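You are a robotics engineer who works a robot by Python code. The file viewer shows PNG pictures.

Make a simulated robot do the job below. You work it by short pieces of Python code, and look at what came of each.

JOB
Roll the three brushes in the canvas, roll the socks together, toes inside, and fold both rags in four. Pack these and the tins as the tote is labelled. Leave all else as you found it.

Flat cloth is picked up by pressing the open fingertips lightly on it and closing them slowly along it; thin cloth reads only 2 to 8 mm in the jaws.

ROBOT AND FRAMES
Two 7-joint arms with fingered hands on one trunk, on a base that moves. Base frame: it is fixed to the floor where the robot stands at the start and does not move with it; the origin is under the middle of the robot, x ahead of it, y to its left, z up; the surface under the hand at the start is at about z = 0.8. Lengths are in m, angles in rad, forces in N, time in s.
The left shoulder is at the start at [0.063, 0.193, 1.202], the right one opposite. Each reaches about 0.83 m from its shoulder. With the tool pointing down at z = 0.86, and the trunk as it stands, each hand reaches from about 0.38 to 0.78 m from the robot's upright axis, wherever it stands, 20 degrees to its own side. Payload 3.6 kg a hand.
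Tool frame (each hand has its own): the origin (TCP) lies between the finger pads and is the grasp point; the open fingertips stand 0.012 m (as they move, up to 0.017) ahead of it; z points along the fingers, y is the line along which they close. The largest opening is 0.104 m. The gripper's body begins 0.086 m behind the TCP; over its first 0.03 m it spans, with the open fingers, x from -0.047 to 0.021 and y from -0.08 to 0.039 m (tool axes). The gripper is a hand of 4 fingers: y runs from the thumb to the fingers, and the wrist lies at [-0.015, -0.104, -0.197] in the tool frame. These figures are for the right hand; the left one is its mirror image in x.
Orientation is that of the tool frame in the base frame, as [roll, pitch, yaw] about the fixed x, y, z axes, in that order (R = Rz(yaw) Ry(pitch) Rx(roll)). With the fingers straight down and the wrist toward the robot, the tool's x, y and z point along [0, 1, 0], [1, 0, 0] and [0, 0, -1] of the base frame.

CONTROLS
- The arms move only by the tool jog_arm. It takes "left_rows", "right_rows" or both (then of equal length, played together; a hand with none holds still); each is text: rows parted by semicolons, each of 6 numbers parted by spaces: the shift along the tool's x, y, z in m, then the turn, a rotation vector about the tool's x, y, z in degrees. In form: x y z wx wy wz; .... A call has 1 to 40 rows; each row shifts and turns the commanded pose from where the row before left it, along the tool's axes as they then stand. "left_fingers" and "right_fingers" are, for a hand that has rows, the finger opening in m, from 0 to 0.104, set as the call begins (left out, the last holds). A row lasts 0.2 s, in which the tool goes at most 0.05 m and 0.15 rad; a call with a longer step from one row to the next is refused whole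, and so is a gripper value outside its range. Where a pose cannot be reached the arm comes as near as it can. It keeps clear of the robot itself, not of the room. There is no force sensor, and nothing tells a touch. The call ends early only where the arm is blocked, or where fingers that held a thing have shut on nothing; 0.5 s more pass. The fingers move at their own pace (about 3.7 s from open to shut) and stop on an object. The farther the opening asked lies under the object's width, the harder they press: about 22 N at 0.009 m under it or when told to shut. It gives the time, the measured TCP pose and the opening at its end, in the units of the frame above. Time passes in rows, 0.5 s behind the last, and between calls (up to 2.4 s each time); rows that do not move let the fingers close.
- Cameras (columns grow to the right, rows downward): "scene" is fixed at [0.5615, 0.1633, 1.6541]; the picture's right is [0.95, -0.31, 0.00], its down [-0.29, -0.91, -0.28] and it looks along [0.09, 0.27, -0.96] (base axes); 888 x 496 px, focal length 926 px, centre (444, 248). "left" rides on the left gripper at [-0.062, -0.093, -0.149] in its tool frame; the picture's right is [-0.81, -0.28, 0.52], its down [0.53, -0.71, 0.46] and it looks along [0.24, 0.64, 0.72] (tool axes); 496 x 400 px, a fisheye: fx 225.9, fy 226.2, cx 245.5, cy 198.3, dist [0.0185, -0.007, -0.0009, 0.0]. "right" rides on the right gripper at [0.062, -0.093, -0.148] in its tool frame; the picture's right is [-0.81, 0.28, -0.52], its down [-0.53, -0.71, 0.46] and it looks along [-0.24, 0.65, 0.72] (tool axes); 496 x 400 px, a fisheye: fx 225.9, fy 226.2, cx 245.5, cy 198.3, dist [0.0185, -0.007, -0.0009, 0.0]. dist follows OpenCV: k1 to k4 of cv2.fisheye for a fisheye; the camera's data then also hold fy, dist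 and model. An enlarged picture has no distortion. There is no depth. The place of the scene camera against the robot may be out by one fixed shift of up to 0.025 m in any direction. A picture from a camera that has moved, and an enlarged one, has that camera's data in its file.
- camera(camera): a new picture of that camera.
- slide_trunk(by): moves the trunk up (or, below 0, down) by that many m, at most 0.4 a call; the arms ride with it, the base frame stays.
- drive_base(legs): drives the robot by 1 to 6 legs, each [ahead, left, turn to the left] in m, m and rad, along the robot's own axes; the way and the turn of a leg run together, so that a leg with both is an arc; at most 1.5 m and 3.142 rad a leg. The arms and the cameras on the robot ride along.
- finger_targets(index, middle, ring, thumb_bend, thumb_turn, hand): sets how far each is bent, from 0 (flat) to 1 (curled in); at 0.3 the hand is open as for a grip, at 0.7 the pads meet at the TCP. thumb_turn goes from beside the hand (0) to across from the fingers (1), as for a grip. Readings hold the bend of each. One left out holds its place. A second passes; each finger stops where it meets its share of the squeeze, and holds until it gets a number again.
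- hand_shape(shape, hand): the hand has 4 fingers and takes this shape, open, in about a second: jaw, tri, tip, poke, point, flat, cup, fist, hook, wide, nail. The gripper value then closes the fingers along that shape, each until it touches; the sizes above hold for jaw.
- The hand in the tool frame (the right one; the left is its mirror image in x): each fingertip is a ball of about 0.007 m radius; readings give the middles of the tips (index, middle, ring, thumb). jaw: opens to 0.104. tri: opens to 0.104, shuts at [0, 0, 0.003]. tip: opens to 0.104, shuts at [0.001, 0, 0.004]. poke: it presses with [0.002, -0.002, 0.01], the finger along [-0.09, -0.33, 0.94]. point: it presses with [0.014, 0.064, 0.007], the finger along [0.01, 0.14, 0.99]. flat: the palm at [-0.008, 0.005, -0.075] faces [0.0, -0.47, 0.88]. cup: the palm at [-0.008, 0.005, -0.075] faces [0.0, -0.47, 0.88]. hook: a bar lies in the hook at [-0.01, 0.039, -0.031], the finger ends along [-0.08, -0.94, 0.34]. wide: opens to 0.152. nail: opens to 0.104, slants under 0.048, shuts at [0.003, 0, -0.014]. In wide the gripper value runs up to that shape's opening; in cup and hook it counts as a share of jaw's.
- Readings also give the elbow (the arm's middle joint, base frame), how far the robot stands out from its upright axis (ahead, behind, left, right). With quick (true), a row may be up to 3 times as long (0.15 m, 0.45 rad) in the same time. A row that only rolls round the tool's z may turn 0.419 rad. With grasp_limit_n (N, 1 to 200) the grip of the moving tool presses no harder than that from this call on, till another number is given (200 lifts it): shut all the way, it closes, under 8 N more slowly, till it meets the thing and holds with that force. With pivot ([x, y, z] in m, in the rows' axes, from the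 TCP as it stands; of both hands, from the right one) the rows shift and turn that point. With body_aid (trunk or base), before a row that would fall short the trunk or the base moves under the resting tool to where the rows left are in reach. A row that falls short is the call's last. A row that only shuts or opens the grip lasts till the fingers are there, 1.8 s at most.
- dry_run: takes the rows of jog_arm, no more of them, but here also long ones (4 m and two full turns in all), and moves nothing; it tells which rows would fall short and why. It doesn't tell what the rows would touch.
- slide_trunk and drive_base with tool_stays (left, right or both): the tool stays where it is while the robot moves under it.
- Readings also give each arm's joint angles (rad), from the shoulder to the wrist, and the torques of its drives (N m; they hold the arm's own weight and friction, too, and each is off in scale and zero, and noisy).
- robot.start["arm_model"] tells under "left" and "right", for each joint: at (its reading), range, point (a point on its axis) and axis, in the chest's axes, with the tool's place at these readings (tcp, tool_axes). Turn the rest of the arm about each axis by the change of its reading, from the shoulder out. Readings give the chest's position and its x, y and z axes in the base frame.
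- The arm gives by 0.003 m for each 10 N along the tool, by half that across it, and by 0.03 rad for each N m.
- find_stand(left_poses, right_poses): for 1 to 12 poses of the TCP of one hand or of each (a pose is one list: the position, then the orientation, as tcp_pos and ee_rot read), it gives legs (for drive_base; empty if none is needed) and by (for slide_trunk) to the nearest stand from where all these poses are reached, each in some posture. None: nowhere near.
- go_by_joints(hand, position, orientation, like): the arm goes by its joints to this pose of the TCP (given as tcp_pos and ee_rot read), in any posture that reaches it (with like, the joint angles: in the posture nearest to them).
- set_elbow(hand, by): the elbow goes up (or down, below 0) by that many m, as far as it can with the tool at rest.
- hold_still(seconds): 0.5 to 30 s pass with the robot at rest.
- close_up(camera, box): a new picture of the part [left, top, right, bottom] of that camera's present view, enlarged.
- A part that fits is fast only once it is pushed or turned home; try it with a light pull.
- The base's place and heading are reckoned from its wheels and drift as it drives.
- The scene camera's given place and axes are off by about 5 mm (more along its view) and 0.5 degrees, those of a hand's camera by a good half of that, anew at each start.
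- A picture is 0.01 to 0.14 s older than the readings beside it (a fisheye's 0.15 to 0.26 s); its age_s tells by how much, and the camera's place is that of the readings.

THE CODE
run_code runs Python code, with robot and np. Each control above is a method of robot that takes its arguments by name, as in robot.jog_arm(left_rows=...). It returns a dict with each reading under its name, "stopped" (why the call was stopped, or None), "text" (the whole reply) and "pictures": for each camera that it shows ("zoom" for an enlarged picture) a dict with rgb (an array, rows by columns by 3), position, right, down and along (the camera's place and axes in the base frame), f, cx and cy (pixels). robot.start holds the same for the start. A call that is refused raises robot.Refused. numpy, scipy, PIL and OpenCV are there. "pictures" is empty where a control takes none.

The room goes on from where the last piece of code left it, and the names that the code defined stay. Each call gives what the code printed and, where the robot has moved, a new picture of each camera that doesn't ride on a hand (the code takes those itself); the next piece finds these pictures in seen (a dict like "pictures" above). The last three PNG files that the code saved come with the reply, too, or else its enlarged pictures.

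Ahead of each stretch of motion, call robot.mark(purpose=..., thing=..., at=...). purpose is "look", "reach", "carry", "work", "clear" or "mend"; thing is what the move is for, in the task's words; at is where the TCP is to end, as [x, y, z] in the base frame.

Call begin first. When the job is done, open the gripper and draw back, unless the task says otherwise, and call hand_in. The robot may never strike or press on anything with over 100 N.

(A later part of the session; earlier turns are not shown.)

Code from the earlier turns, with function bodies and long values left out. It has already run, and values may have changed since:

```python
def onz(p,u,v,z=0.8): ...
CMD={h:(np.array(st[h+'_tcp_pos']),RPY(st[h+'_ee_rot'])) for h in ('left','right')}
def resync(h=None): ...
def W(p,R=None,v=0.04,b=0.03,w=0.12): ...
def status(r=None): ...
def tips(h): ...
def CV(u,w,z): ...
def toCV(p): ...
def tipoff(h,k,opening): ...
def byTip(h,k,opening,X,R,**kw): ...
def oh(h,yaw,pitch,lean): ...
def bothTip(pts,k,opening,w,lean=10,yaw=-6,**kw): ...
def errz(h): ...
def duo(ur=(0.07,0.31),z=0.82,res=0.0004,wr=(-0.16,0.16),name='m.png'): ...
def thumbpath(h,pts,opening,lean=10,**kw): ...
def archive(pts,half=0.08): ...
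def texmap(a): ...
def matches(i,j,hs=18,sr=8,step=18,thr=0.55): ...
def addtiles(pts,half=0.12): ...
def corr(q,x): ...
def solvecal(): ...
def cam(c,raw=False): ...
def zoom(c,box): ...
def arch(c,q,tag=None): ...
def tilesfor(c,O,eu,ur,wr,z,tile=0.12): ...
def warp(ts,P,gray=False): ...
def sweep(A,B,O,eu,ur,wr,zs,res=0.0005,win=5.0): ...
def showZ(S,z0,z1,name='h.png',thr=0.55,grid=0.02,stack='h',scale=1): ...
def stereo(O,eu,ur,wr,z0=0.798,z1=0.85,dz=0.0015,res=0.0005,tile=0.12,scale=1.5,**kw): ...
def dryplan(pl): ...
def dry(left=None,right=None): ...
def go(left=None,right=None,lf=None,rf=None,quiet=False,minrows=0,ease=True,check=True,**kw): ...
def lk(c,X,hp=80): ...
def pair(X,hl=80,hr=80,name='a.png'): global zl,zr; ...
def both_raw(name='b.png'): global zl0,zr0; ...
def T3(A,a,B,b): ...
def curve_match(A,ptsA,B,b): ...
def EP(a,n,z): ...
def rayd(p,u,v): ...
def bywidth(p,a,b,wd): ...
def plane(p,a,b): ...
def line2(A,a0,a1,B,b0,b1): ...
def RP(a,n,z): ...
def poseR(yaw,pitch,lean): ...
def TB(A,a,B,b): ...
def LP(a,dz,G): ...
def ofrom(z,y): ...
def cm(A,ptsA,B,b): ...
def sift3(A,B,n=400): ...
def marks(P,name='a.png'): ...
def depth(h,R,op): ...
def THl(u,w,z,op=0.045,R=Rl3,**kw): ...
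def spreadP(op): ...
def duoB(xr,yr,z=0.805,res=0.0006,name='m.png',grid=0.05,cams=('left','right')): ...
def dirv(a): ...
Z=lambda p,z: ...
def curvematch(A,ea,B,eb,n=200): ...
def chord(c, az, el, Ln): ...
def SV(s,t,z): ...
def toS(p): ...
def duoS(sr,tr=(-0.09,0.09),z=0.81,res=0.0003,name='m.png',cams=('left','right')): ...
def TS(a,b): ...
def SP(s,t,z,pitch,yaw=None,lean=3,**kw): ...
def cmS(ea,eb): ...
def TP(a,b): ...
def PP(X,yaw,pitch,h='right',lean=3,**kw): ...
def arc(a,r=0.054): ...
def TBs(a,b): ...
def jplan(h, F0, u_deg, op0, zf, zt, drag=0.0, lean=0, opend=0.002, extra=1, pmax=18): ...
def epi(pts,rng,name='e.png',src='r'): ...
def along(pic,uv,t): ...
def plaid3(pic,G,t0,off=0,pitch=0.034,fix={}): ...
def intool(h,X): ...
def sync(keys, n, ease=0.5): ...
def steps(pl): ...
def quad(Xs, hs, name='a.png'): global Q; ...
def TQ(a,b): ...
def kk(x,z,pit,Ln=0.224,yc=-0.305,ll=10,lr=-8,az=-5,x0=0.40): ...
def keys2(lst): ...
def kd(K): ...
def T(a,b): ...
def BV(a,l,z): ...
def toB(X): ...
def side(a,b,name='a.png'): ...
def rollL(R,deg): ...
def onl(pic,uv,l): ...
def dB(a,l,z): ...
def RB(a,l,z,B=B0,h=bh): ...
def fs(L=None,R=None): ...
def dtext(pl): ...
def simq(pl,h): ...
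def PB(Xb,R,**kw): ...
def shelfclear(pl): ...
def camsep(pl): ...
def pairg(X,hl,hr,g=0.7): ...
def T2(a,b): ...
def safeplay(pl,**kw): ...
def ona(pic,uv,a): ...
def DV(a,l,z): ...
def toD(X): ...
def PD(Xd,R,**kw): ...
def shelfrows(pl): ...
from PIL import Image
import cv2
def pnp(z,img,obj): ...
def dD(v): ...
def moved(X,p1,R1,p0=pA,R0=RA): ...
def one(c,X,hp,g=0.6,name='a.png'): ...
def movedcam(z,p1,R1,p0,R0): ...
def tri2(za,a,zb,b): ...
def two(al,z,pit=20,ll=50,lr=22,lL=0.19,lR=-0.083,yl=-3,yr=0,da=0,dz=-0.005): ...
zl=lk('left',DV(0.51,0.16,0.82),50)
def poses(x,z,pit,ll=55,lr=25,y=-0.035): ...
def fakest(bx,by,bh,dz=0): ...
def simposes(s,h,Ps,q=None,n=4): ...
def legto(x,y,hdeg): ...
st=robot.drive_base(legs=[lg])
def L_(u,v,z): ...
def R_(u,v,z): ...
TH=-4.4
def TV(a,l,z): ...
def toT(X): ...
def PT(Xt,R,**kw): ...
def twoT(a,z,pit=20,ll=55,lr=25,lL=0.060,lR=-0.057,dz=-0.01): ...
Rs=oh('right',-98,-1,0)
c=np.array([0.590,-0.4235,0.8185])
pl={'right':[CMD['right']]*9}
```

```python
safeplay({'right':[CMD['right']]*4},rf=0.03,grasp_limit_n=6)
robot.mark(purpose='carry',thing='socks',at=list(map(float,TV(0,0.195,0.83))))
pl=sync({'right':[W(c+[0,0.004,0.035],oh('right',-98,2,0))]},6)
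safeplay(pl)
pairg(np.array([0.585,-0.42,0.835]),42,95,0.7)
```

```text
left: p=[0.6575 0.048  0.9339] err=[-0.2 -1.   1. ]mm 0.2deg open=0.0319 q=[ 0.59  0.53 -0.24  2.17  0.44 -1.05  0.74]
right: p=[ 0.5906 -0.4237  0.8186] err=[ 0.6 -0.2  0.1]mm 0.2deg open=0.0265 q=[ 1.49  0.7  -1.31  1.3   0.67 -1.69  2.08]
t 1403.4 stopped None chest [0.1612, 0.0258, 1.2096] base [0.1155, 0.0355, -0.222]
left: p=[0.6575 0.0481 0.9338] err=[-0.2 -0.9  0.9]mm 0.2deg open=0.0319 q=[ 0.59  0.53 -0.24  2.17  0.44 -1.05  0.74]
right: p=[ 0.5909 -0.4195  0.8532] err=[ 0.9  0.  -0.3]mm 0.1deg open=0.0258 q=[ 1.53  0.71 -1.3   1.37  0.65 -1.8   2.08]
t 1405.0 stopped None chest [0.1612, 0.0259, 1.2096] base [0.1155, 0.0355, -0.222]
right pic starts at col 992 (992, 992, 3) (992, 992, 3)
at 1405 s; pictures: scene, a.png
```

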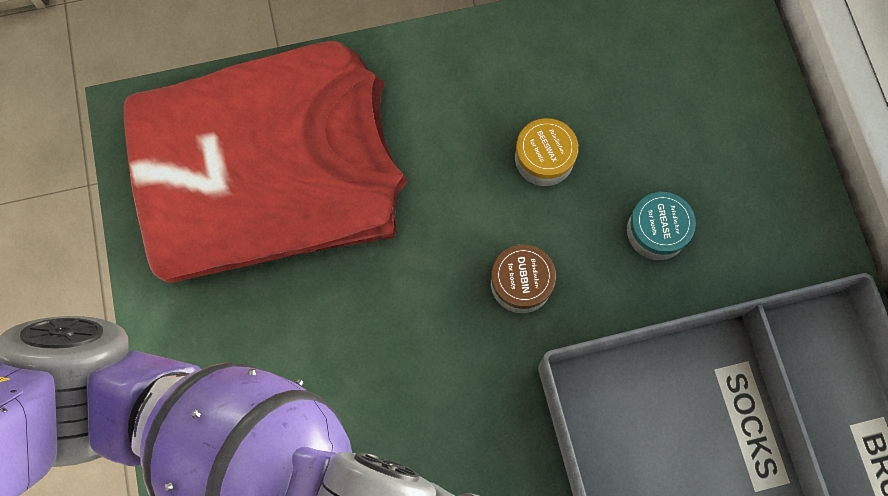

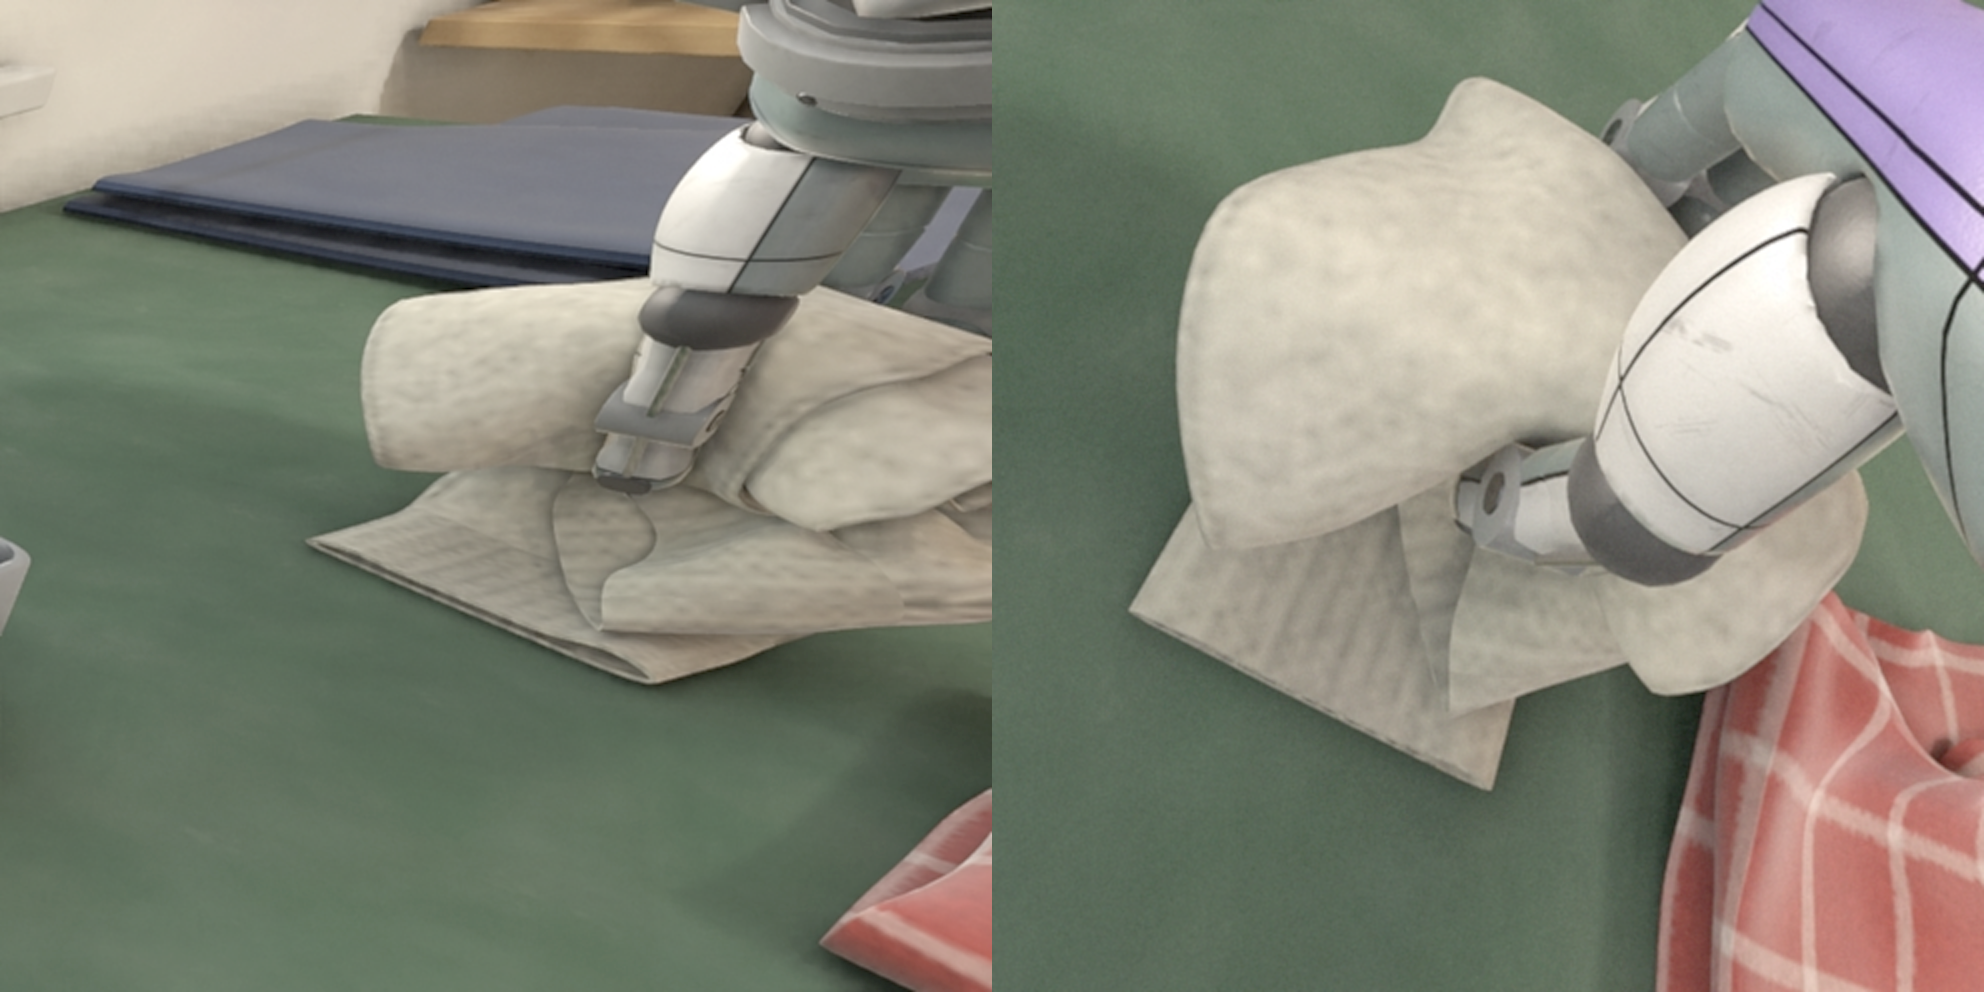

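```python
def RV(a,l,z,b=None):
    b=b or st['robot x, y, heading']; c_,s_=np.cos(b[2]),np.sin(b[2]); return np.array([b[0]+c_*a-s_*l,b[1]+s_*a+c_*l,z])
def toR(X,b=None):
    b=b or st['robot x, y, heading']; c_,s_=np.cos(b[2]),np.sin(b[2]); d=np.array(X[:2])-b[:2]
    return np.round([c_*d[0]+s_*d[1],-s_*d[0]+c_*d[1],X[2]],4)
bh=np.degrees(st['robot x, y, heading'][2])
R=[W([0.592,-0.405,0.93],oh('right',-92,8,0)),W([0.63,-0.31,0.975],oh('right',-55,8,0)),W(RV(0.59,-0.11,0.975),oh('right',bh,5,0))]
L=[W(RV(0.55,0.15,0.94),oh('left',bh,15,22)),W(RV(0.57,0.19,0.95),oh('left',bh,12,14)),W(RV(0.59,0.22,0.95),oh('left',bh,10,8))]
pl=sync({'left':L,'right':R},22)
print(dtext(pl),camsep(pl)); print(simq(pl,'left')[-1].round(2),simq(pl,'right')[-1].round(2))
if safeplay(pl,lf=0.075):
    lg=legto(0.128,0.30,TH); print(lg)
    st=robot.drive_base(legs=[lg]); resync(); status()
pairg(CMD['right'][0]+[0.02,0,-0.06],85,100,0.6)
```

```text
['every row is in reach'] 0.2292778473599508
[ 0.97  0.65 -0.34  1.88  0.58 -1.3   0.53  0.    0.  ] [ 1.77  0.69 -1.38  1.83  0.74 -1.33  1.17  0.    0.  ]
left: p=[0.7397 0.119  0.9512] err=[ 0.2 -1.2  1.2]mm 0.3deg open=0.0729 q=[ 0.97  0.65 -0.34  1.88  0.58 -1.3   0.52]
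right: p=[ 0.6674 -0.2022  0.9759] err=[ 0.6 -0.5  0.9]mm 0.2deg open=0.0254 q=[ 1.77  0.69 -1.38  1.83  0.74 -1.33  1.16]
t 1410.1 stopped None chest [0.1612, 0.0258, 1.2096] base [0.1155, 0.0355, -0.222]
[-0.027031719668206666, 0.26364581270341086, 0.14520551291224948]
left: p=[0.7344 0.4726 0.951 ] err=[0. 0. 0.]mm 0.0deg open=0.0729 q=[ 0.97  0.65 -0.34  1.88  0.58 -1.3   0.52]
right: p=[0.7091 0.1442 0.9758] err=[0. 0. 0.]mm 0.0deg open=0.0254 q=[ 1.77  0.7  -1.38  1.83  0.74 -1.33  1.16]
t 1413.3 stopped None chest [0.1754, 0.2976, 1.2096] base [0.1283, 0.3003, -0.082]
right pic starts at col 992 (992, 992, 3) (992, 992, 3)
at 1413 s; pictures: scene, a.png
```

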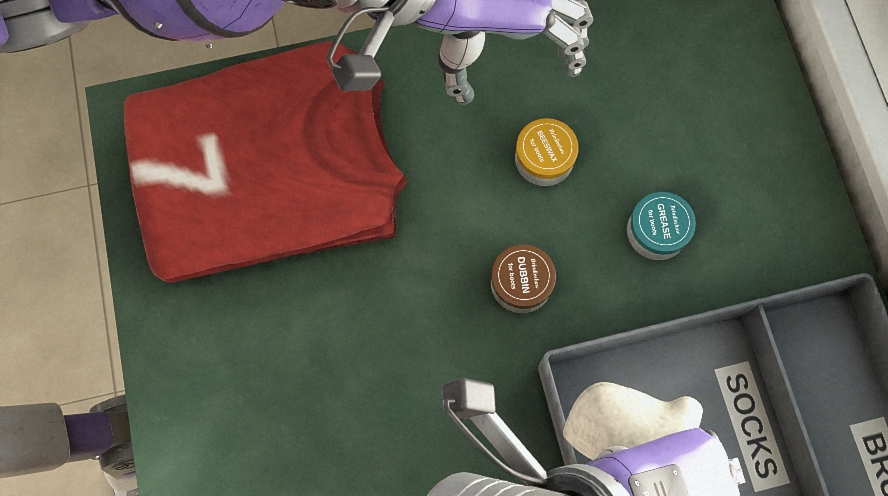

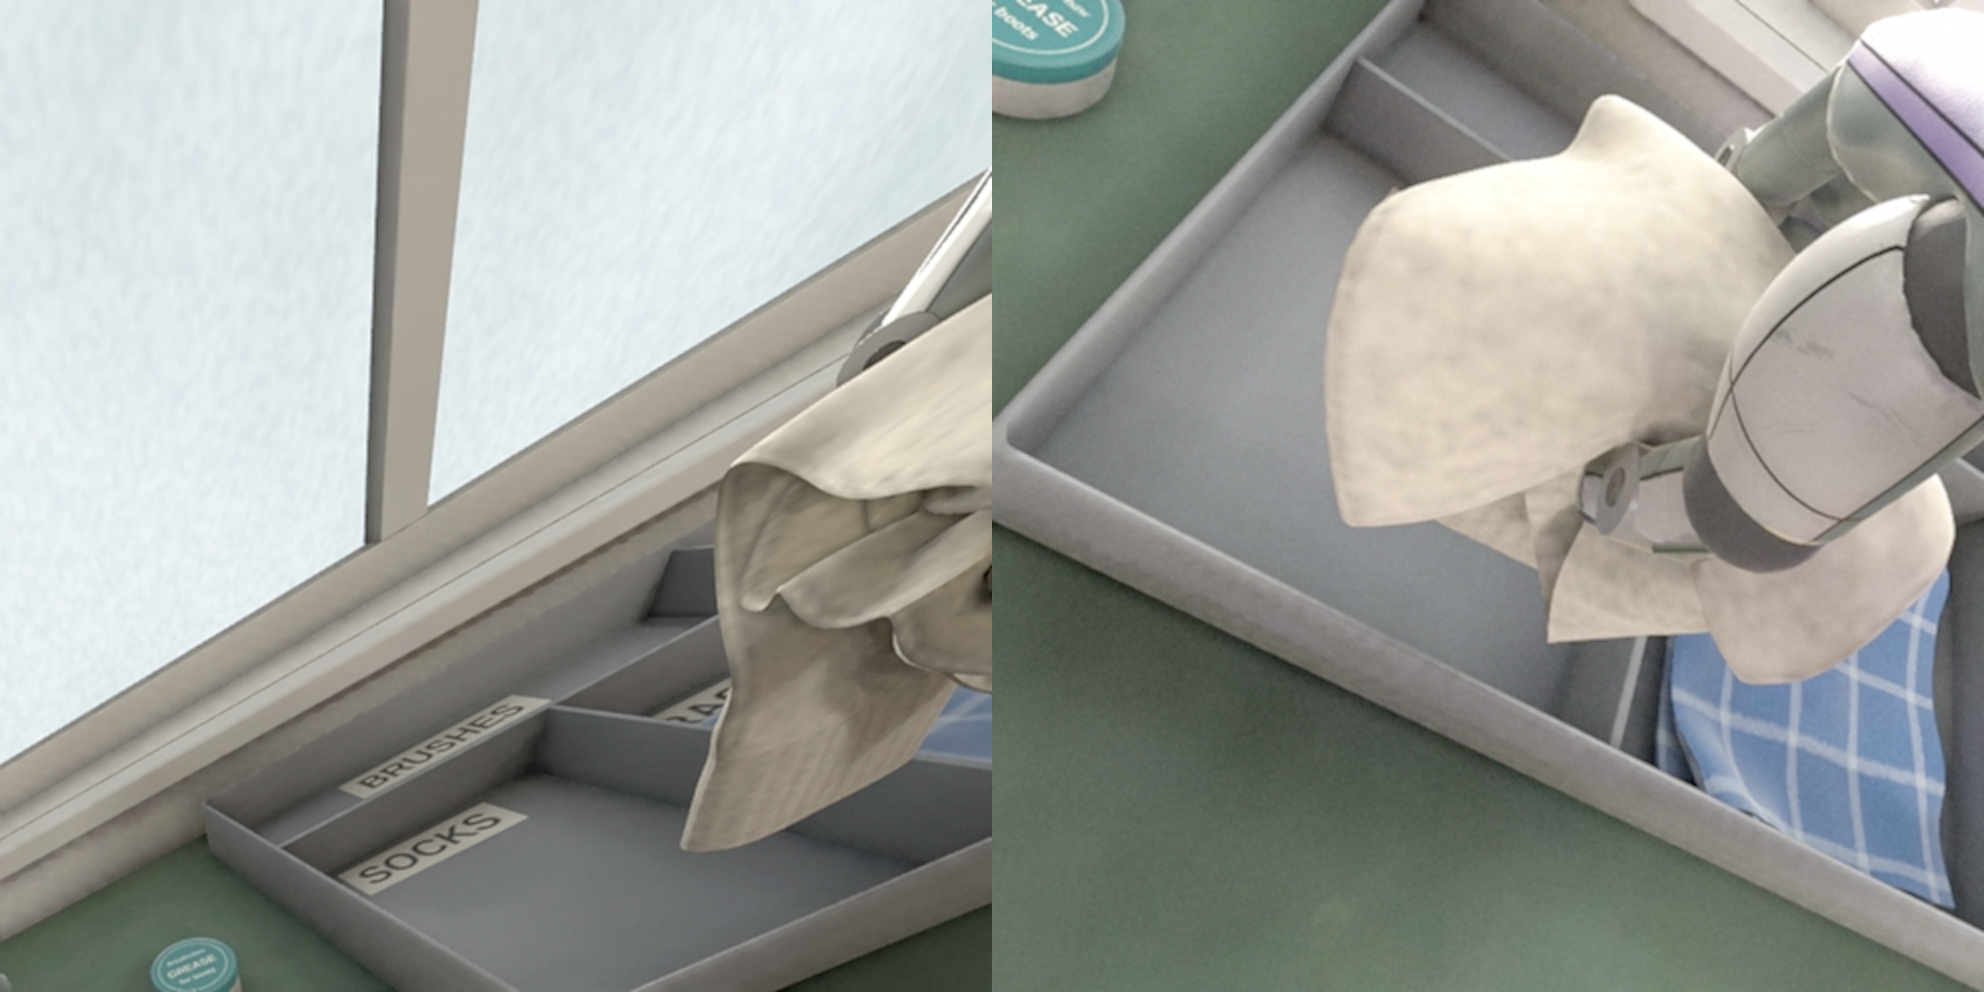

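```python
X,e=TBs((682,850),(1397,188)); print('tail',toT(X),e, 'tcp',toT(CMD['right'][0]))
X,e=TBs((279,847),(1358,60)); print('far-left junction',toT(X),e)
print('near-left',toT(R_(1003,438,0.851)),'near div',toT(R_(1613,750,0.851)),'far div',toT(L_(553,707,0.851)))
print('tail by plane',[toT(onz(zl,341,425,z)).tolist() for z in (0.88,0.89,0.90)])
print('inner cuff corner',[toT(R_(1549,642,z)).tolist() for z in (0.93,0.94,0.95)])
print('roll left end',toT(R_(1345,522,0.98)),'right end',toT(R_(1745,683,0.975)),toT(R_(1952,530,0.99)))
```

```text
tail [-0.0558  0.2533  0.9299] [0.0311 0.0311] tcp [-0.067   0.1806  0.9758]
far-left junction [0.0963 0.2919 0.8523] [0.0002 0.0002]
near-left [-0.0911  0.2961  0.851 ] near div [-0.0947  0.1011  0.851 ] far div [0.0923 0.1011 0.851 ]
tail by plane [[-0.0613, 0.2225, 0.88], [-0.0673, 0.2343, 0.89], [-0.0732, 0.2461, 0.9]]
inner cuff corner [[-0.1041, 0.1657, 0.93], [-0.1079, 0.1699, 0.94], [-0.1117, 0.1741, 0.95]]
roll left end [-0.1208  0.2257  0.98  ] right end [-0.1113  0.1436  0.975 ] [-0.0645  0.1044  0.99  ]
at 1413 s; pictures: none, as the robot has not moved
```

```python
Rk=oh('right',TH,4,0)
ks=[W(TV(-0.052,0.198,0.93),Rk),W(TV(-0.05,0.20,0.895),Rk),W(TV(-0.025,0.20,0.868),Rk),W(TV(0.003,0.20,0.842),oh('right',TH,2,0)),W(TV(0.018,0.20,0.824),oh('right',TH,0,0))]
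pl=sync({'right':ks},20,0.3)
robot.mark(purpose='carry',thing='socks',at=list(map(float,ks[-1]['p'])))
safeplay(pl)
pairg(TV(0.0,0.2,0.83),55,105,0.6)
```

```text
left: p=[0.7344 0.4727 0.951 ] err=[0.  0.1 0. ]mm 0.0deg open=0.0729 q=[ 0.97  0.65 -0.34  1.88  0.58 -1.3   0.52]
right: p=[0.7955 0.1573 0.8238] err=[ 0.2  0.3 -0.2]mm 0.1deg open=0.0254 q=[ 1.6   0.35 -1.44  1.08  0.72 -0.94  0.94]
t 1417.6 stopped None chest [0.1754, 0.2977, 1.2098] base [0.1283, 0.3005, -0.082]
right pic starts at col 992 (992, 992, 3) (992, 992, 3)
at 1418 s; pictures: scene, a.png
```

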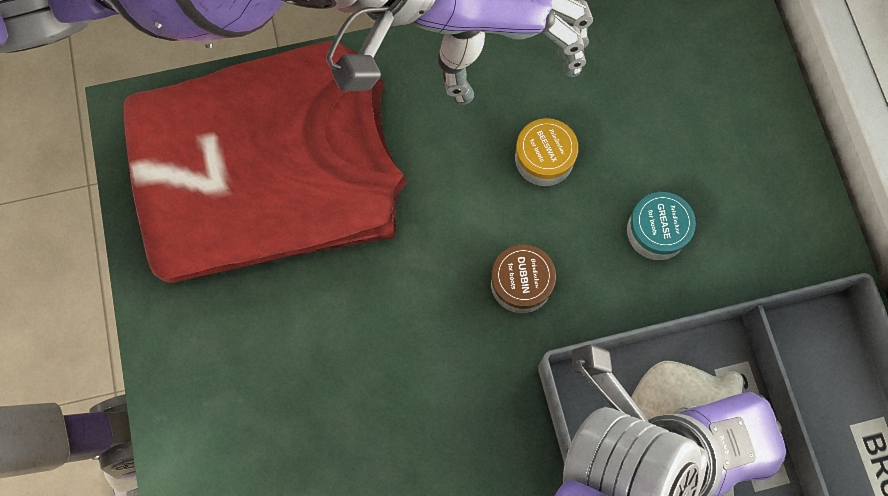

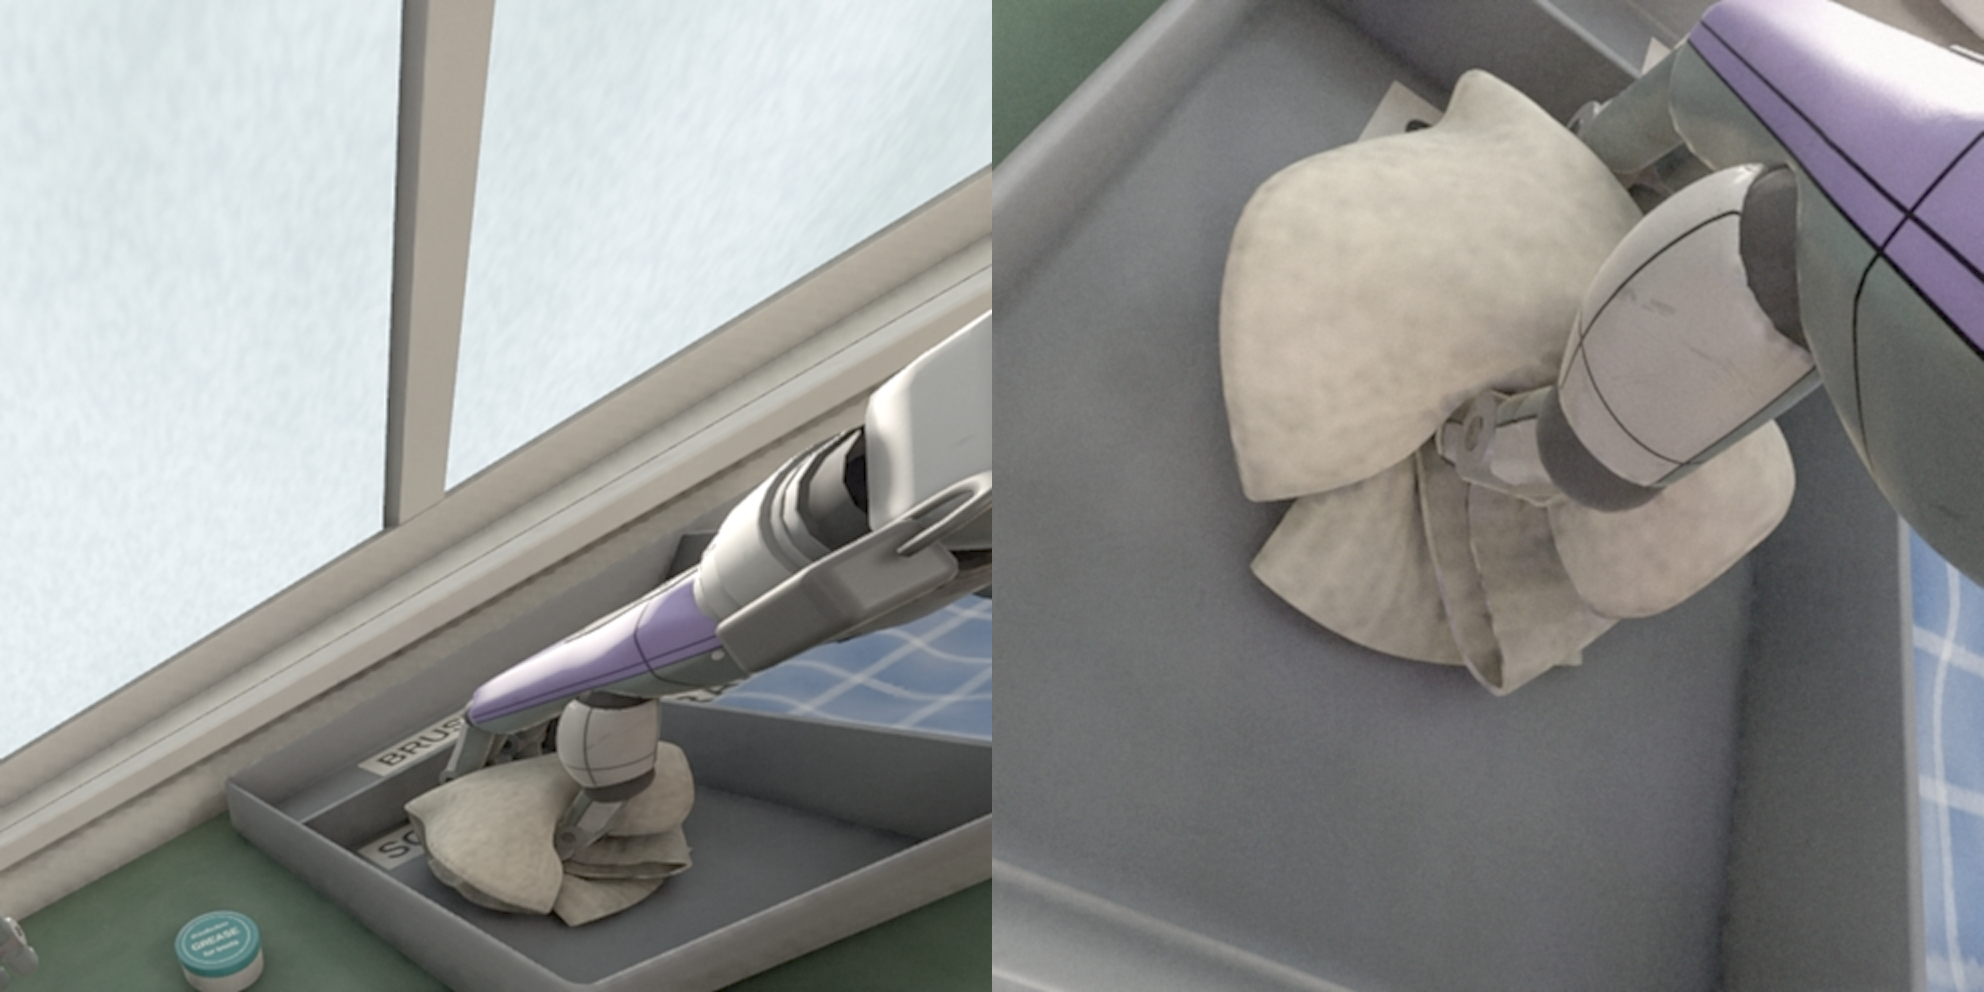

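```python
R0=CMD['right'][1]
robot.mark(purpose='clear',thing='socks',at=list(map(float,TV(0.0,0.2,0.93))))
pl=sync({'right':[W(TV(0.009,0.20,0.825),R0)]},12,0.0)
safeplay(pl,rf=0.095,quiet=True)
pl=sync({'right':[W(TV(0.007,0.20,0.875),R0),W(TV(-0.01,0.215,0.925),oh('right',TH,5,0))]},9,0.4)
safeplay(pl)
pairg(TV(0.0,0.2,0.83),45,75,0.6)
```

```text
left: p=[0.7344 0.4726 0.9513] err=[0.  0.  0.3]mm 0.0deg open=0.0729 q=[ 0.97  0.65 -0.34  1.88  0.58 -1.3   0.52]
right: p=[0.7675 0.1746 0.9255] err=[-1.   0.5  0.5]mm 0.1deg open=0.0935 q=[ 1.73  0.49 -1.43  1.5   0.67 -1.18  1.12]
t 1423.6 stopped None chest [0.1754, 0.2975, 1.2093] base [0.1283, 0.3005, -0.082]
right pic starts at col 992 (992, 992, 3) (992, 992, 3)
at 1424 s; pictures: scene, a.png
```

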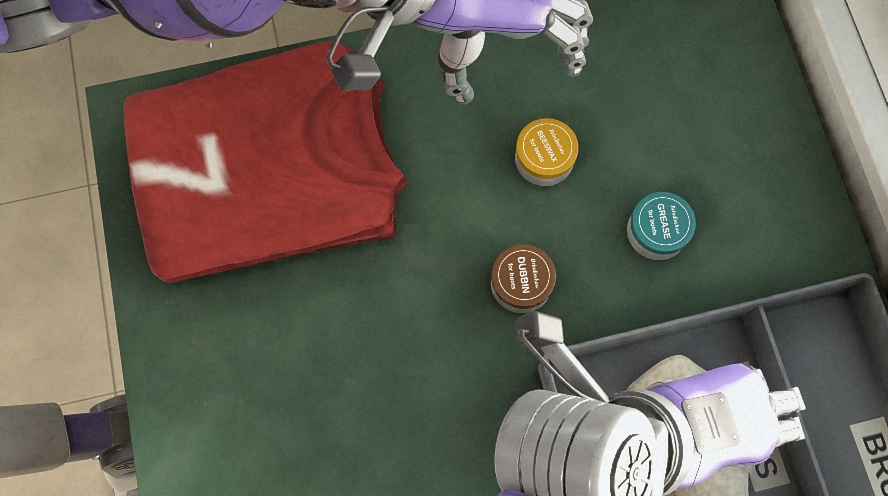

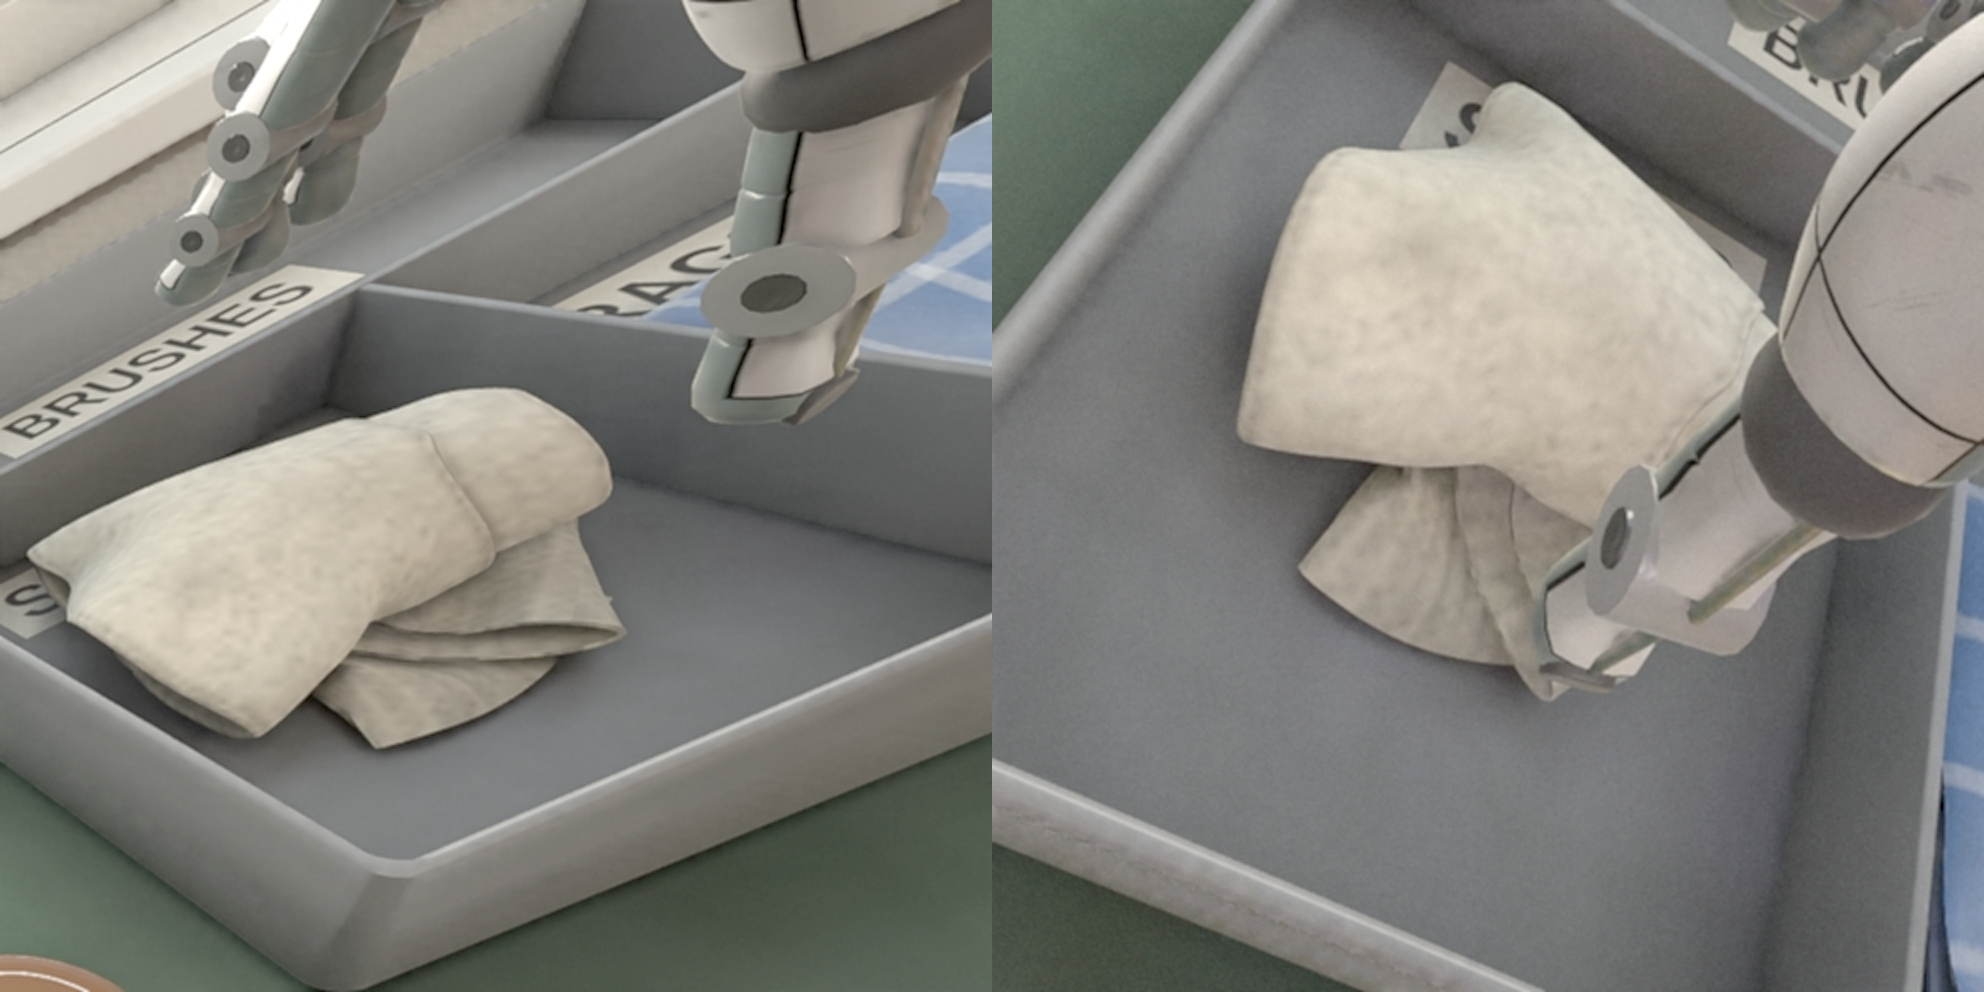

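```python
for nm,a,b in (('cuffL',(380,749),(1298,567)),('lipL',(260,735),(1242,435)),('lipM',(372,620),(1490,467)),('inner cuff',(627,631),(1550,700)),('farL',(28,552),(1505,85)),('topL',(75,620),(1330,155))):
    X,e=TBs(a,b); print(nm,toT(X),np.round(e[0],4))
print('cuff edge',toT(R_(1400,645,0.806)),toT(R_(1500,665,0.806)))
print('far side',[toT(R_(1640,190,z)).tolist() for z in (0.825,0.835)],[toT(R_(1760,305,z)).tolist() for z in (0.825,0.835)])
print('lip R',[toT(L_(495,560,z)).tolist() for z in (0.825,0.835)],'top',[toT(L_(350,420,z)).tolist() for z in (0.845,0.855)])
```

```text
cuffL [-0.0429  0.2294  0.807 ] 0.0002
lipL [-0.0296  0.2534  0.8192] 0.0004
lipM [-0.0132  0.2039  0.8224] 0.0
inner cuff [-0.0477  0.1724  0.8178] 0.0004
farL [0.0727 0.2397 0.8298] 0.0
topL [0.0197 0.2687 0.8451] 0.0
cuff edge [-0.0474  0.203   0.806 ] [-0.0427  0.1807  0.806 ]
far side [[0.0705, 0.1937, 0.825], [0.0627, 0.1973, 0.835]] [[0.0586, 0.1503, 0.825], [0.0513, 0.1557, 0.835]]
lip R [[-0.0145, 0.1711, 0.825], [-0.0209, 0.1823, 0.835]] top [[0.0435, 0.1565, 0.845], [0.0341, 0.1693, 0.855]]
at 1424 s; pictures: none, as the robot has not moved
```

```python
Rk=oh('right',TH,0,0)
robot.mark(purpose='work',thing='socks',at=list(map(float,TV(-0.017,0.205,0.845))))
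pl=sync({'right':[W(TV(0.015,0.21,0.905),oh('right',TH,3,0)),W(TV(0.036,0.205,0.878),Rk)]},13,0.4)
safeplay(pl,rf=0.02,quiet=True,grasp_limit_n=15)
pl=sync({'right':[W(TV(0.036,0.205,0.846),Rk),W(TV(0.01,0.205,0.844),Rk),W(TV(-0.017,0.205,0.844),Rk)]},15,0.3)
safeplay(pl)
pairg(TV(0.0,0.2,0.83),45,95,0.6)
```

```text
left: p=[0.7343 0.4725 0.9512] err=[-0.1 -0.1  0.2]mm 0.0deg open=0.0729 q=[ 0.97  0.65 -0.34  1.88  0.58 -1.3   0.52]
right: p=[0.7601 0.1657 0.8439] err=[-0.7  1.  -0.1]mm 0.3deg open=0.0176 q=[ 1.61  0.46 -1.45  1.35  0.67 -1.06  1.08]
t 1429.8 stopped None chest [0.1751, 0.2975, 1.2101] base [0.1283, 0.3005, -0.082]
right pic starts at col 992 (992, 992, 3) (992, 992, 3)
at 1430 s; pictures: scene, a.png
```

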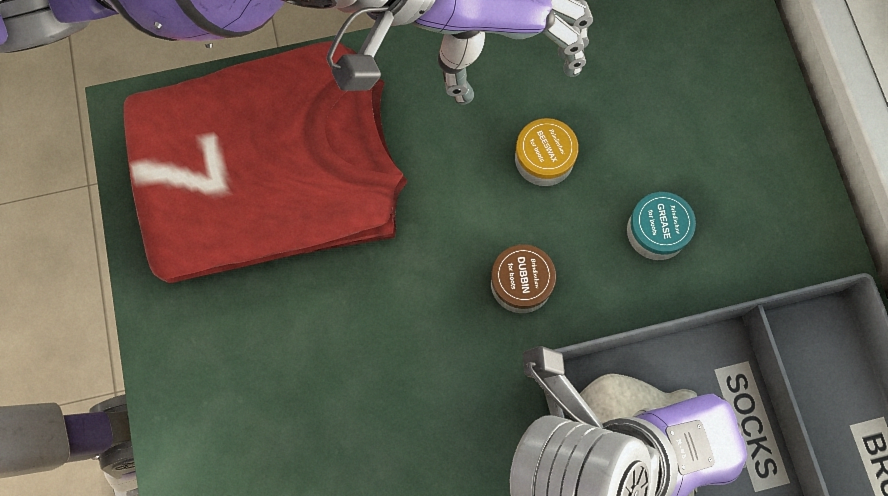

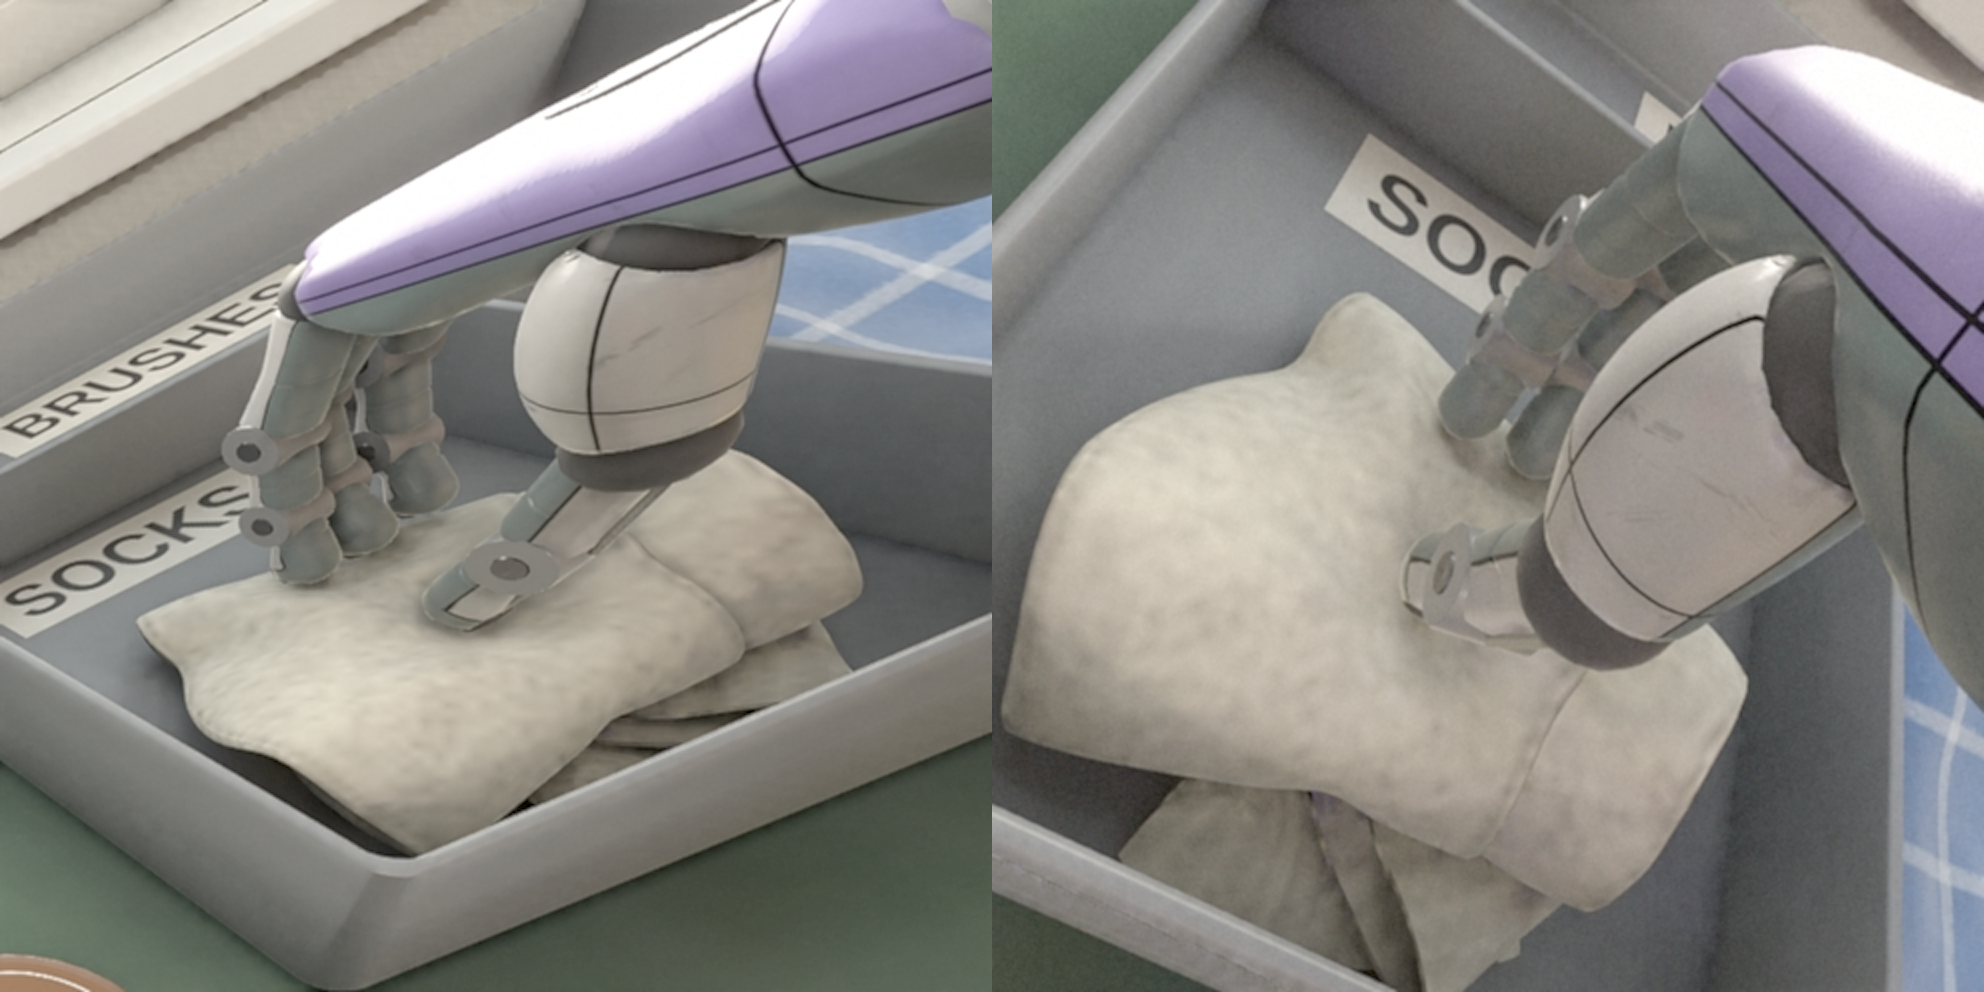

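```python
print('cuffL',toT(R_(1118,858,0.807)),'lipM',toT(TBs((610,722),(1325,793))[0]),'lipL',toT(R_(1003,725,0.819)),'farL',toT(TBs((137,622),(1362,293))[0]),'lipR',toT(TBs((745,650),(1480,857))[0]))
print('cuffR',toT(R_(1520,955,0.806)), 'near wall',toT(R_(992,808,0.851)),toT(R_(1370,970,0.851)))
```

```text
cuffL [-0.0906  0.229   0.807 ] lipM [-0.0702  0.2044  0.8208] lipL [-0.0824  0.2568  0.819 ] farL [0.028  0.2368 0.8184] lipR [-0.0696  0.1747  0.8256]
cuffR [-0.0782  0.1495  0.806 ] near wall [-0.0966  0.2552  0.851 ] [-0.0959  0.2005  0.851 ]
at 1430 s; pictures: none, as the robot has not moved
```

```python
Rk2=oh('right',TH,-5,0)
pl=sync({'right':[W(TV(-0.034,0.205,0.845),Rk2),W(TV(-0.036,0.205,0.868),Rk2),W(TV(-0.04,0.22,0.915),oh('right',TH,3,0))]},14,0.3)
safeplay(pl)
pairg(TV(-0.03,0.2,0.83),45,80,0.6)
```

```text
left: p=[0.7344 0.4727 0.951 ] err=[0.  0.1 0. ]mm 0.0deg open=0.0729 q=[ 0.97  0.65 -0.34  1.88  0.58 -1.3   0.52]
right: p=[0.7388 0.1822 0.9149] err=[-0.2  0.8 -0.1]mm 0.1deg open=0.0206 q=[ 1.7   0.52 -1.42  1.59  0.67 -1.24  1.16]
t 1433.1 stopped None chest [0.1755, 0.2976, 1.2093] base [0.1283, 0.3005, -0.082]
right pic starts at col 992 (992, 992, 3) (992, 992, 3)
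at 1433 s; pictures: scene, a.png
```

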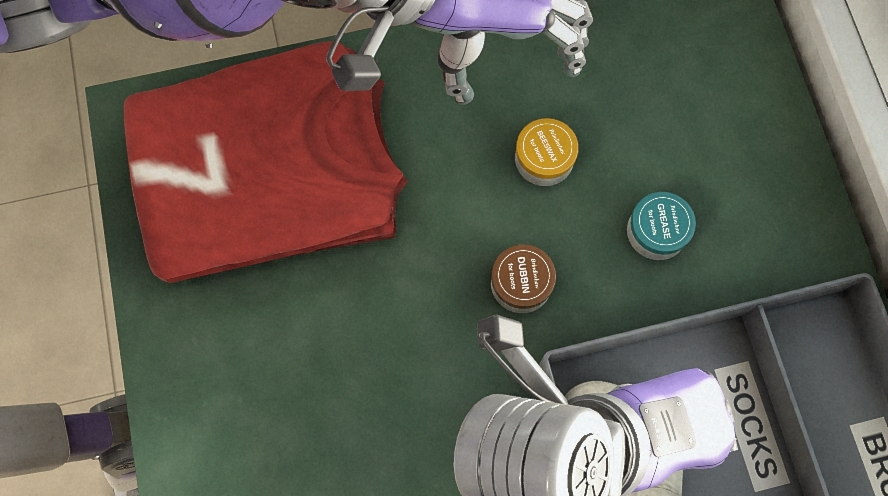

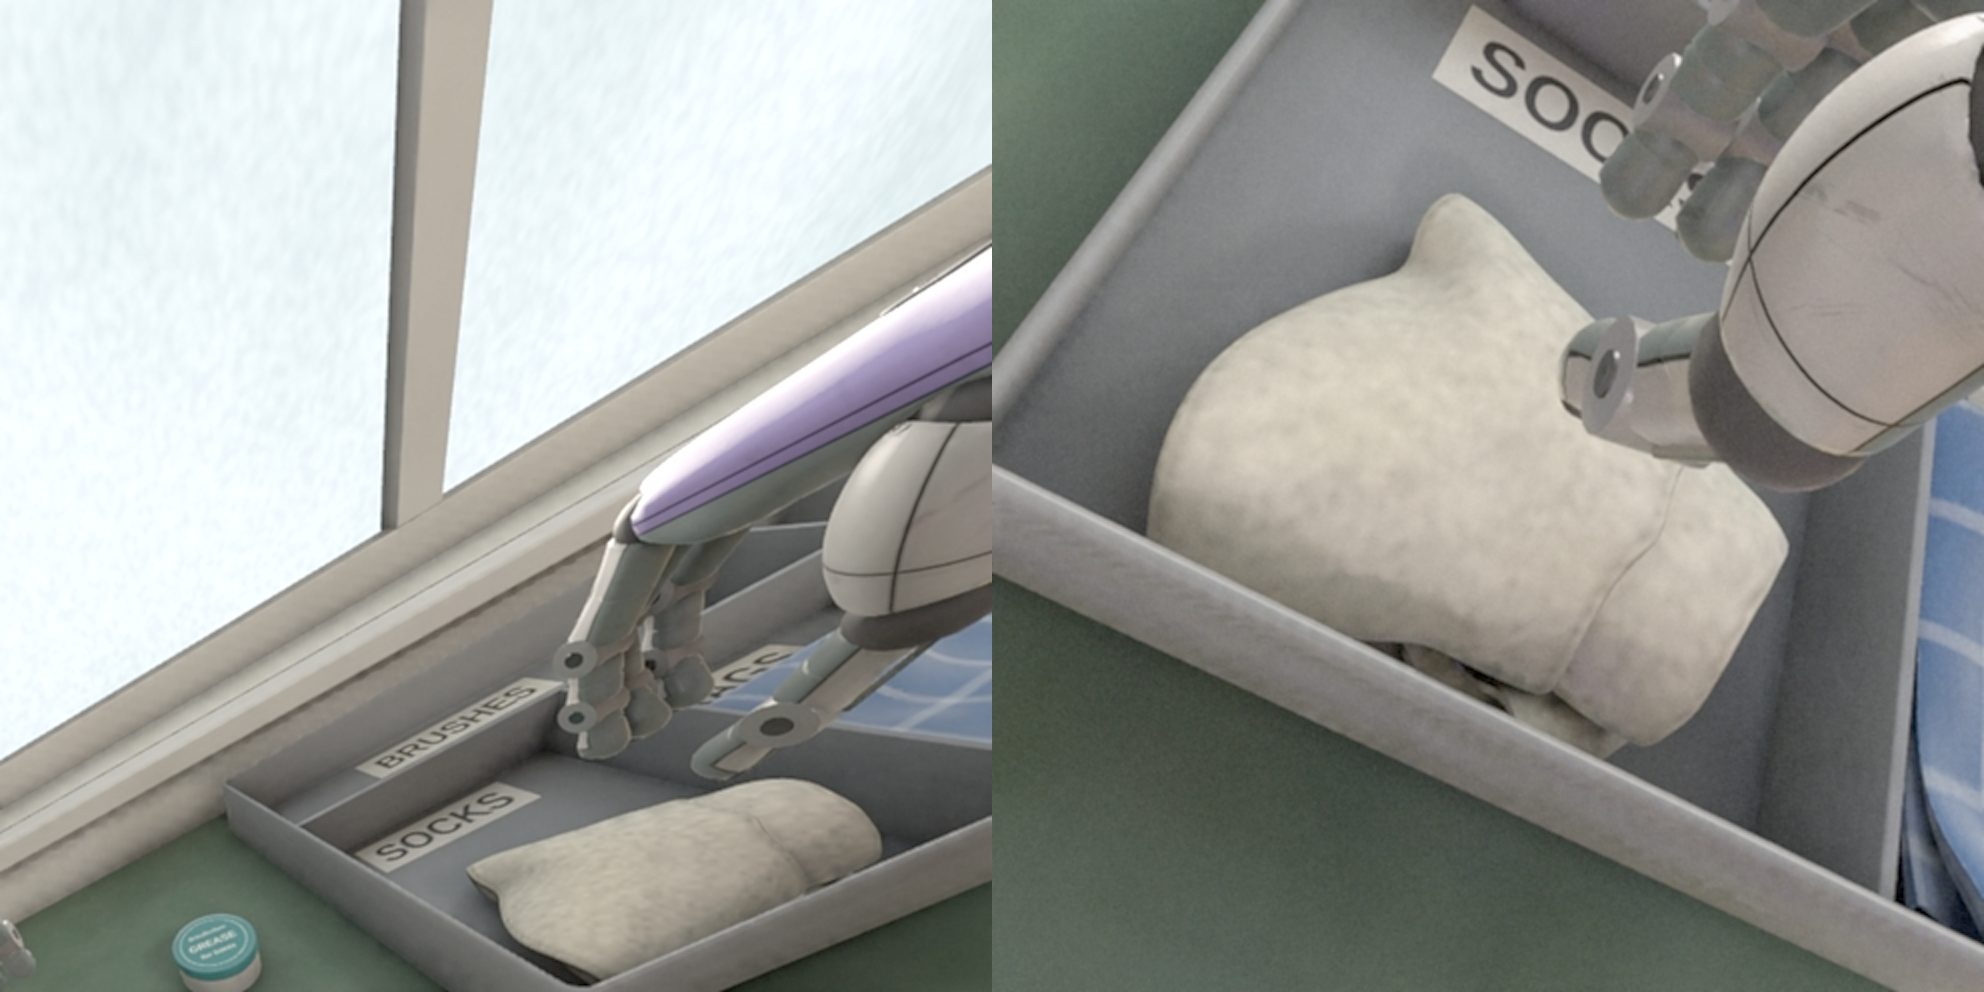

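```python
zl=lk('left',np.array([0.76,0.39,0.83]),85); zr=lk('right',np.array([0.76,0.39,0.83]),85); zs=zoom('scene',[470,100,720,330])
print(zs['rgb'].shape)
im=np.hstack([cv2.resize((255*(z['rgb']/255.)**0.7).astype(np.uint8),(992,992),interpolation=cv2.INTER_CUBIC) for z in (zl,zr)]); Image.fromarray(im).save('a.png')
Image.fromarray(zs['rgb']).save('c.png')
```

```text
(496, 888, 3)
at 1433 s; pictures: a.png, c.png
```

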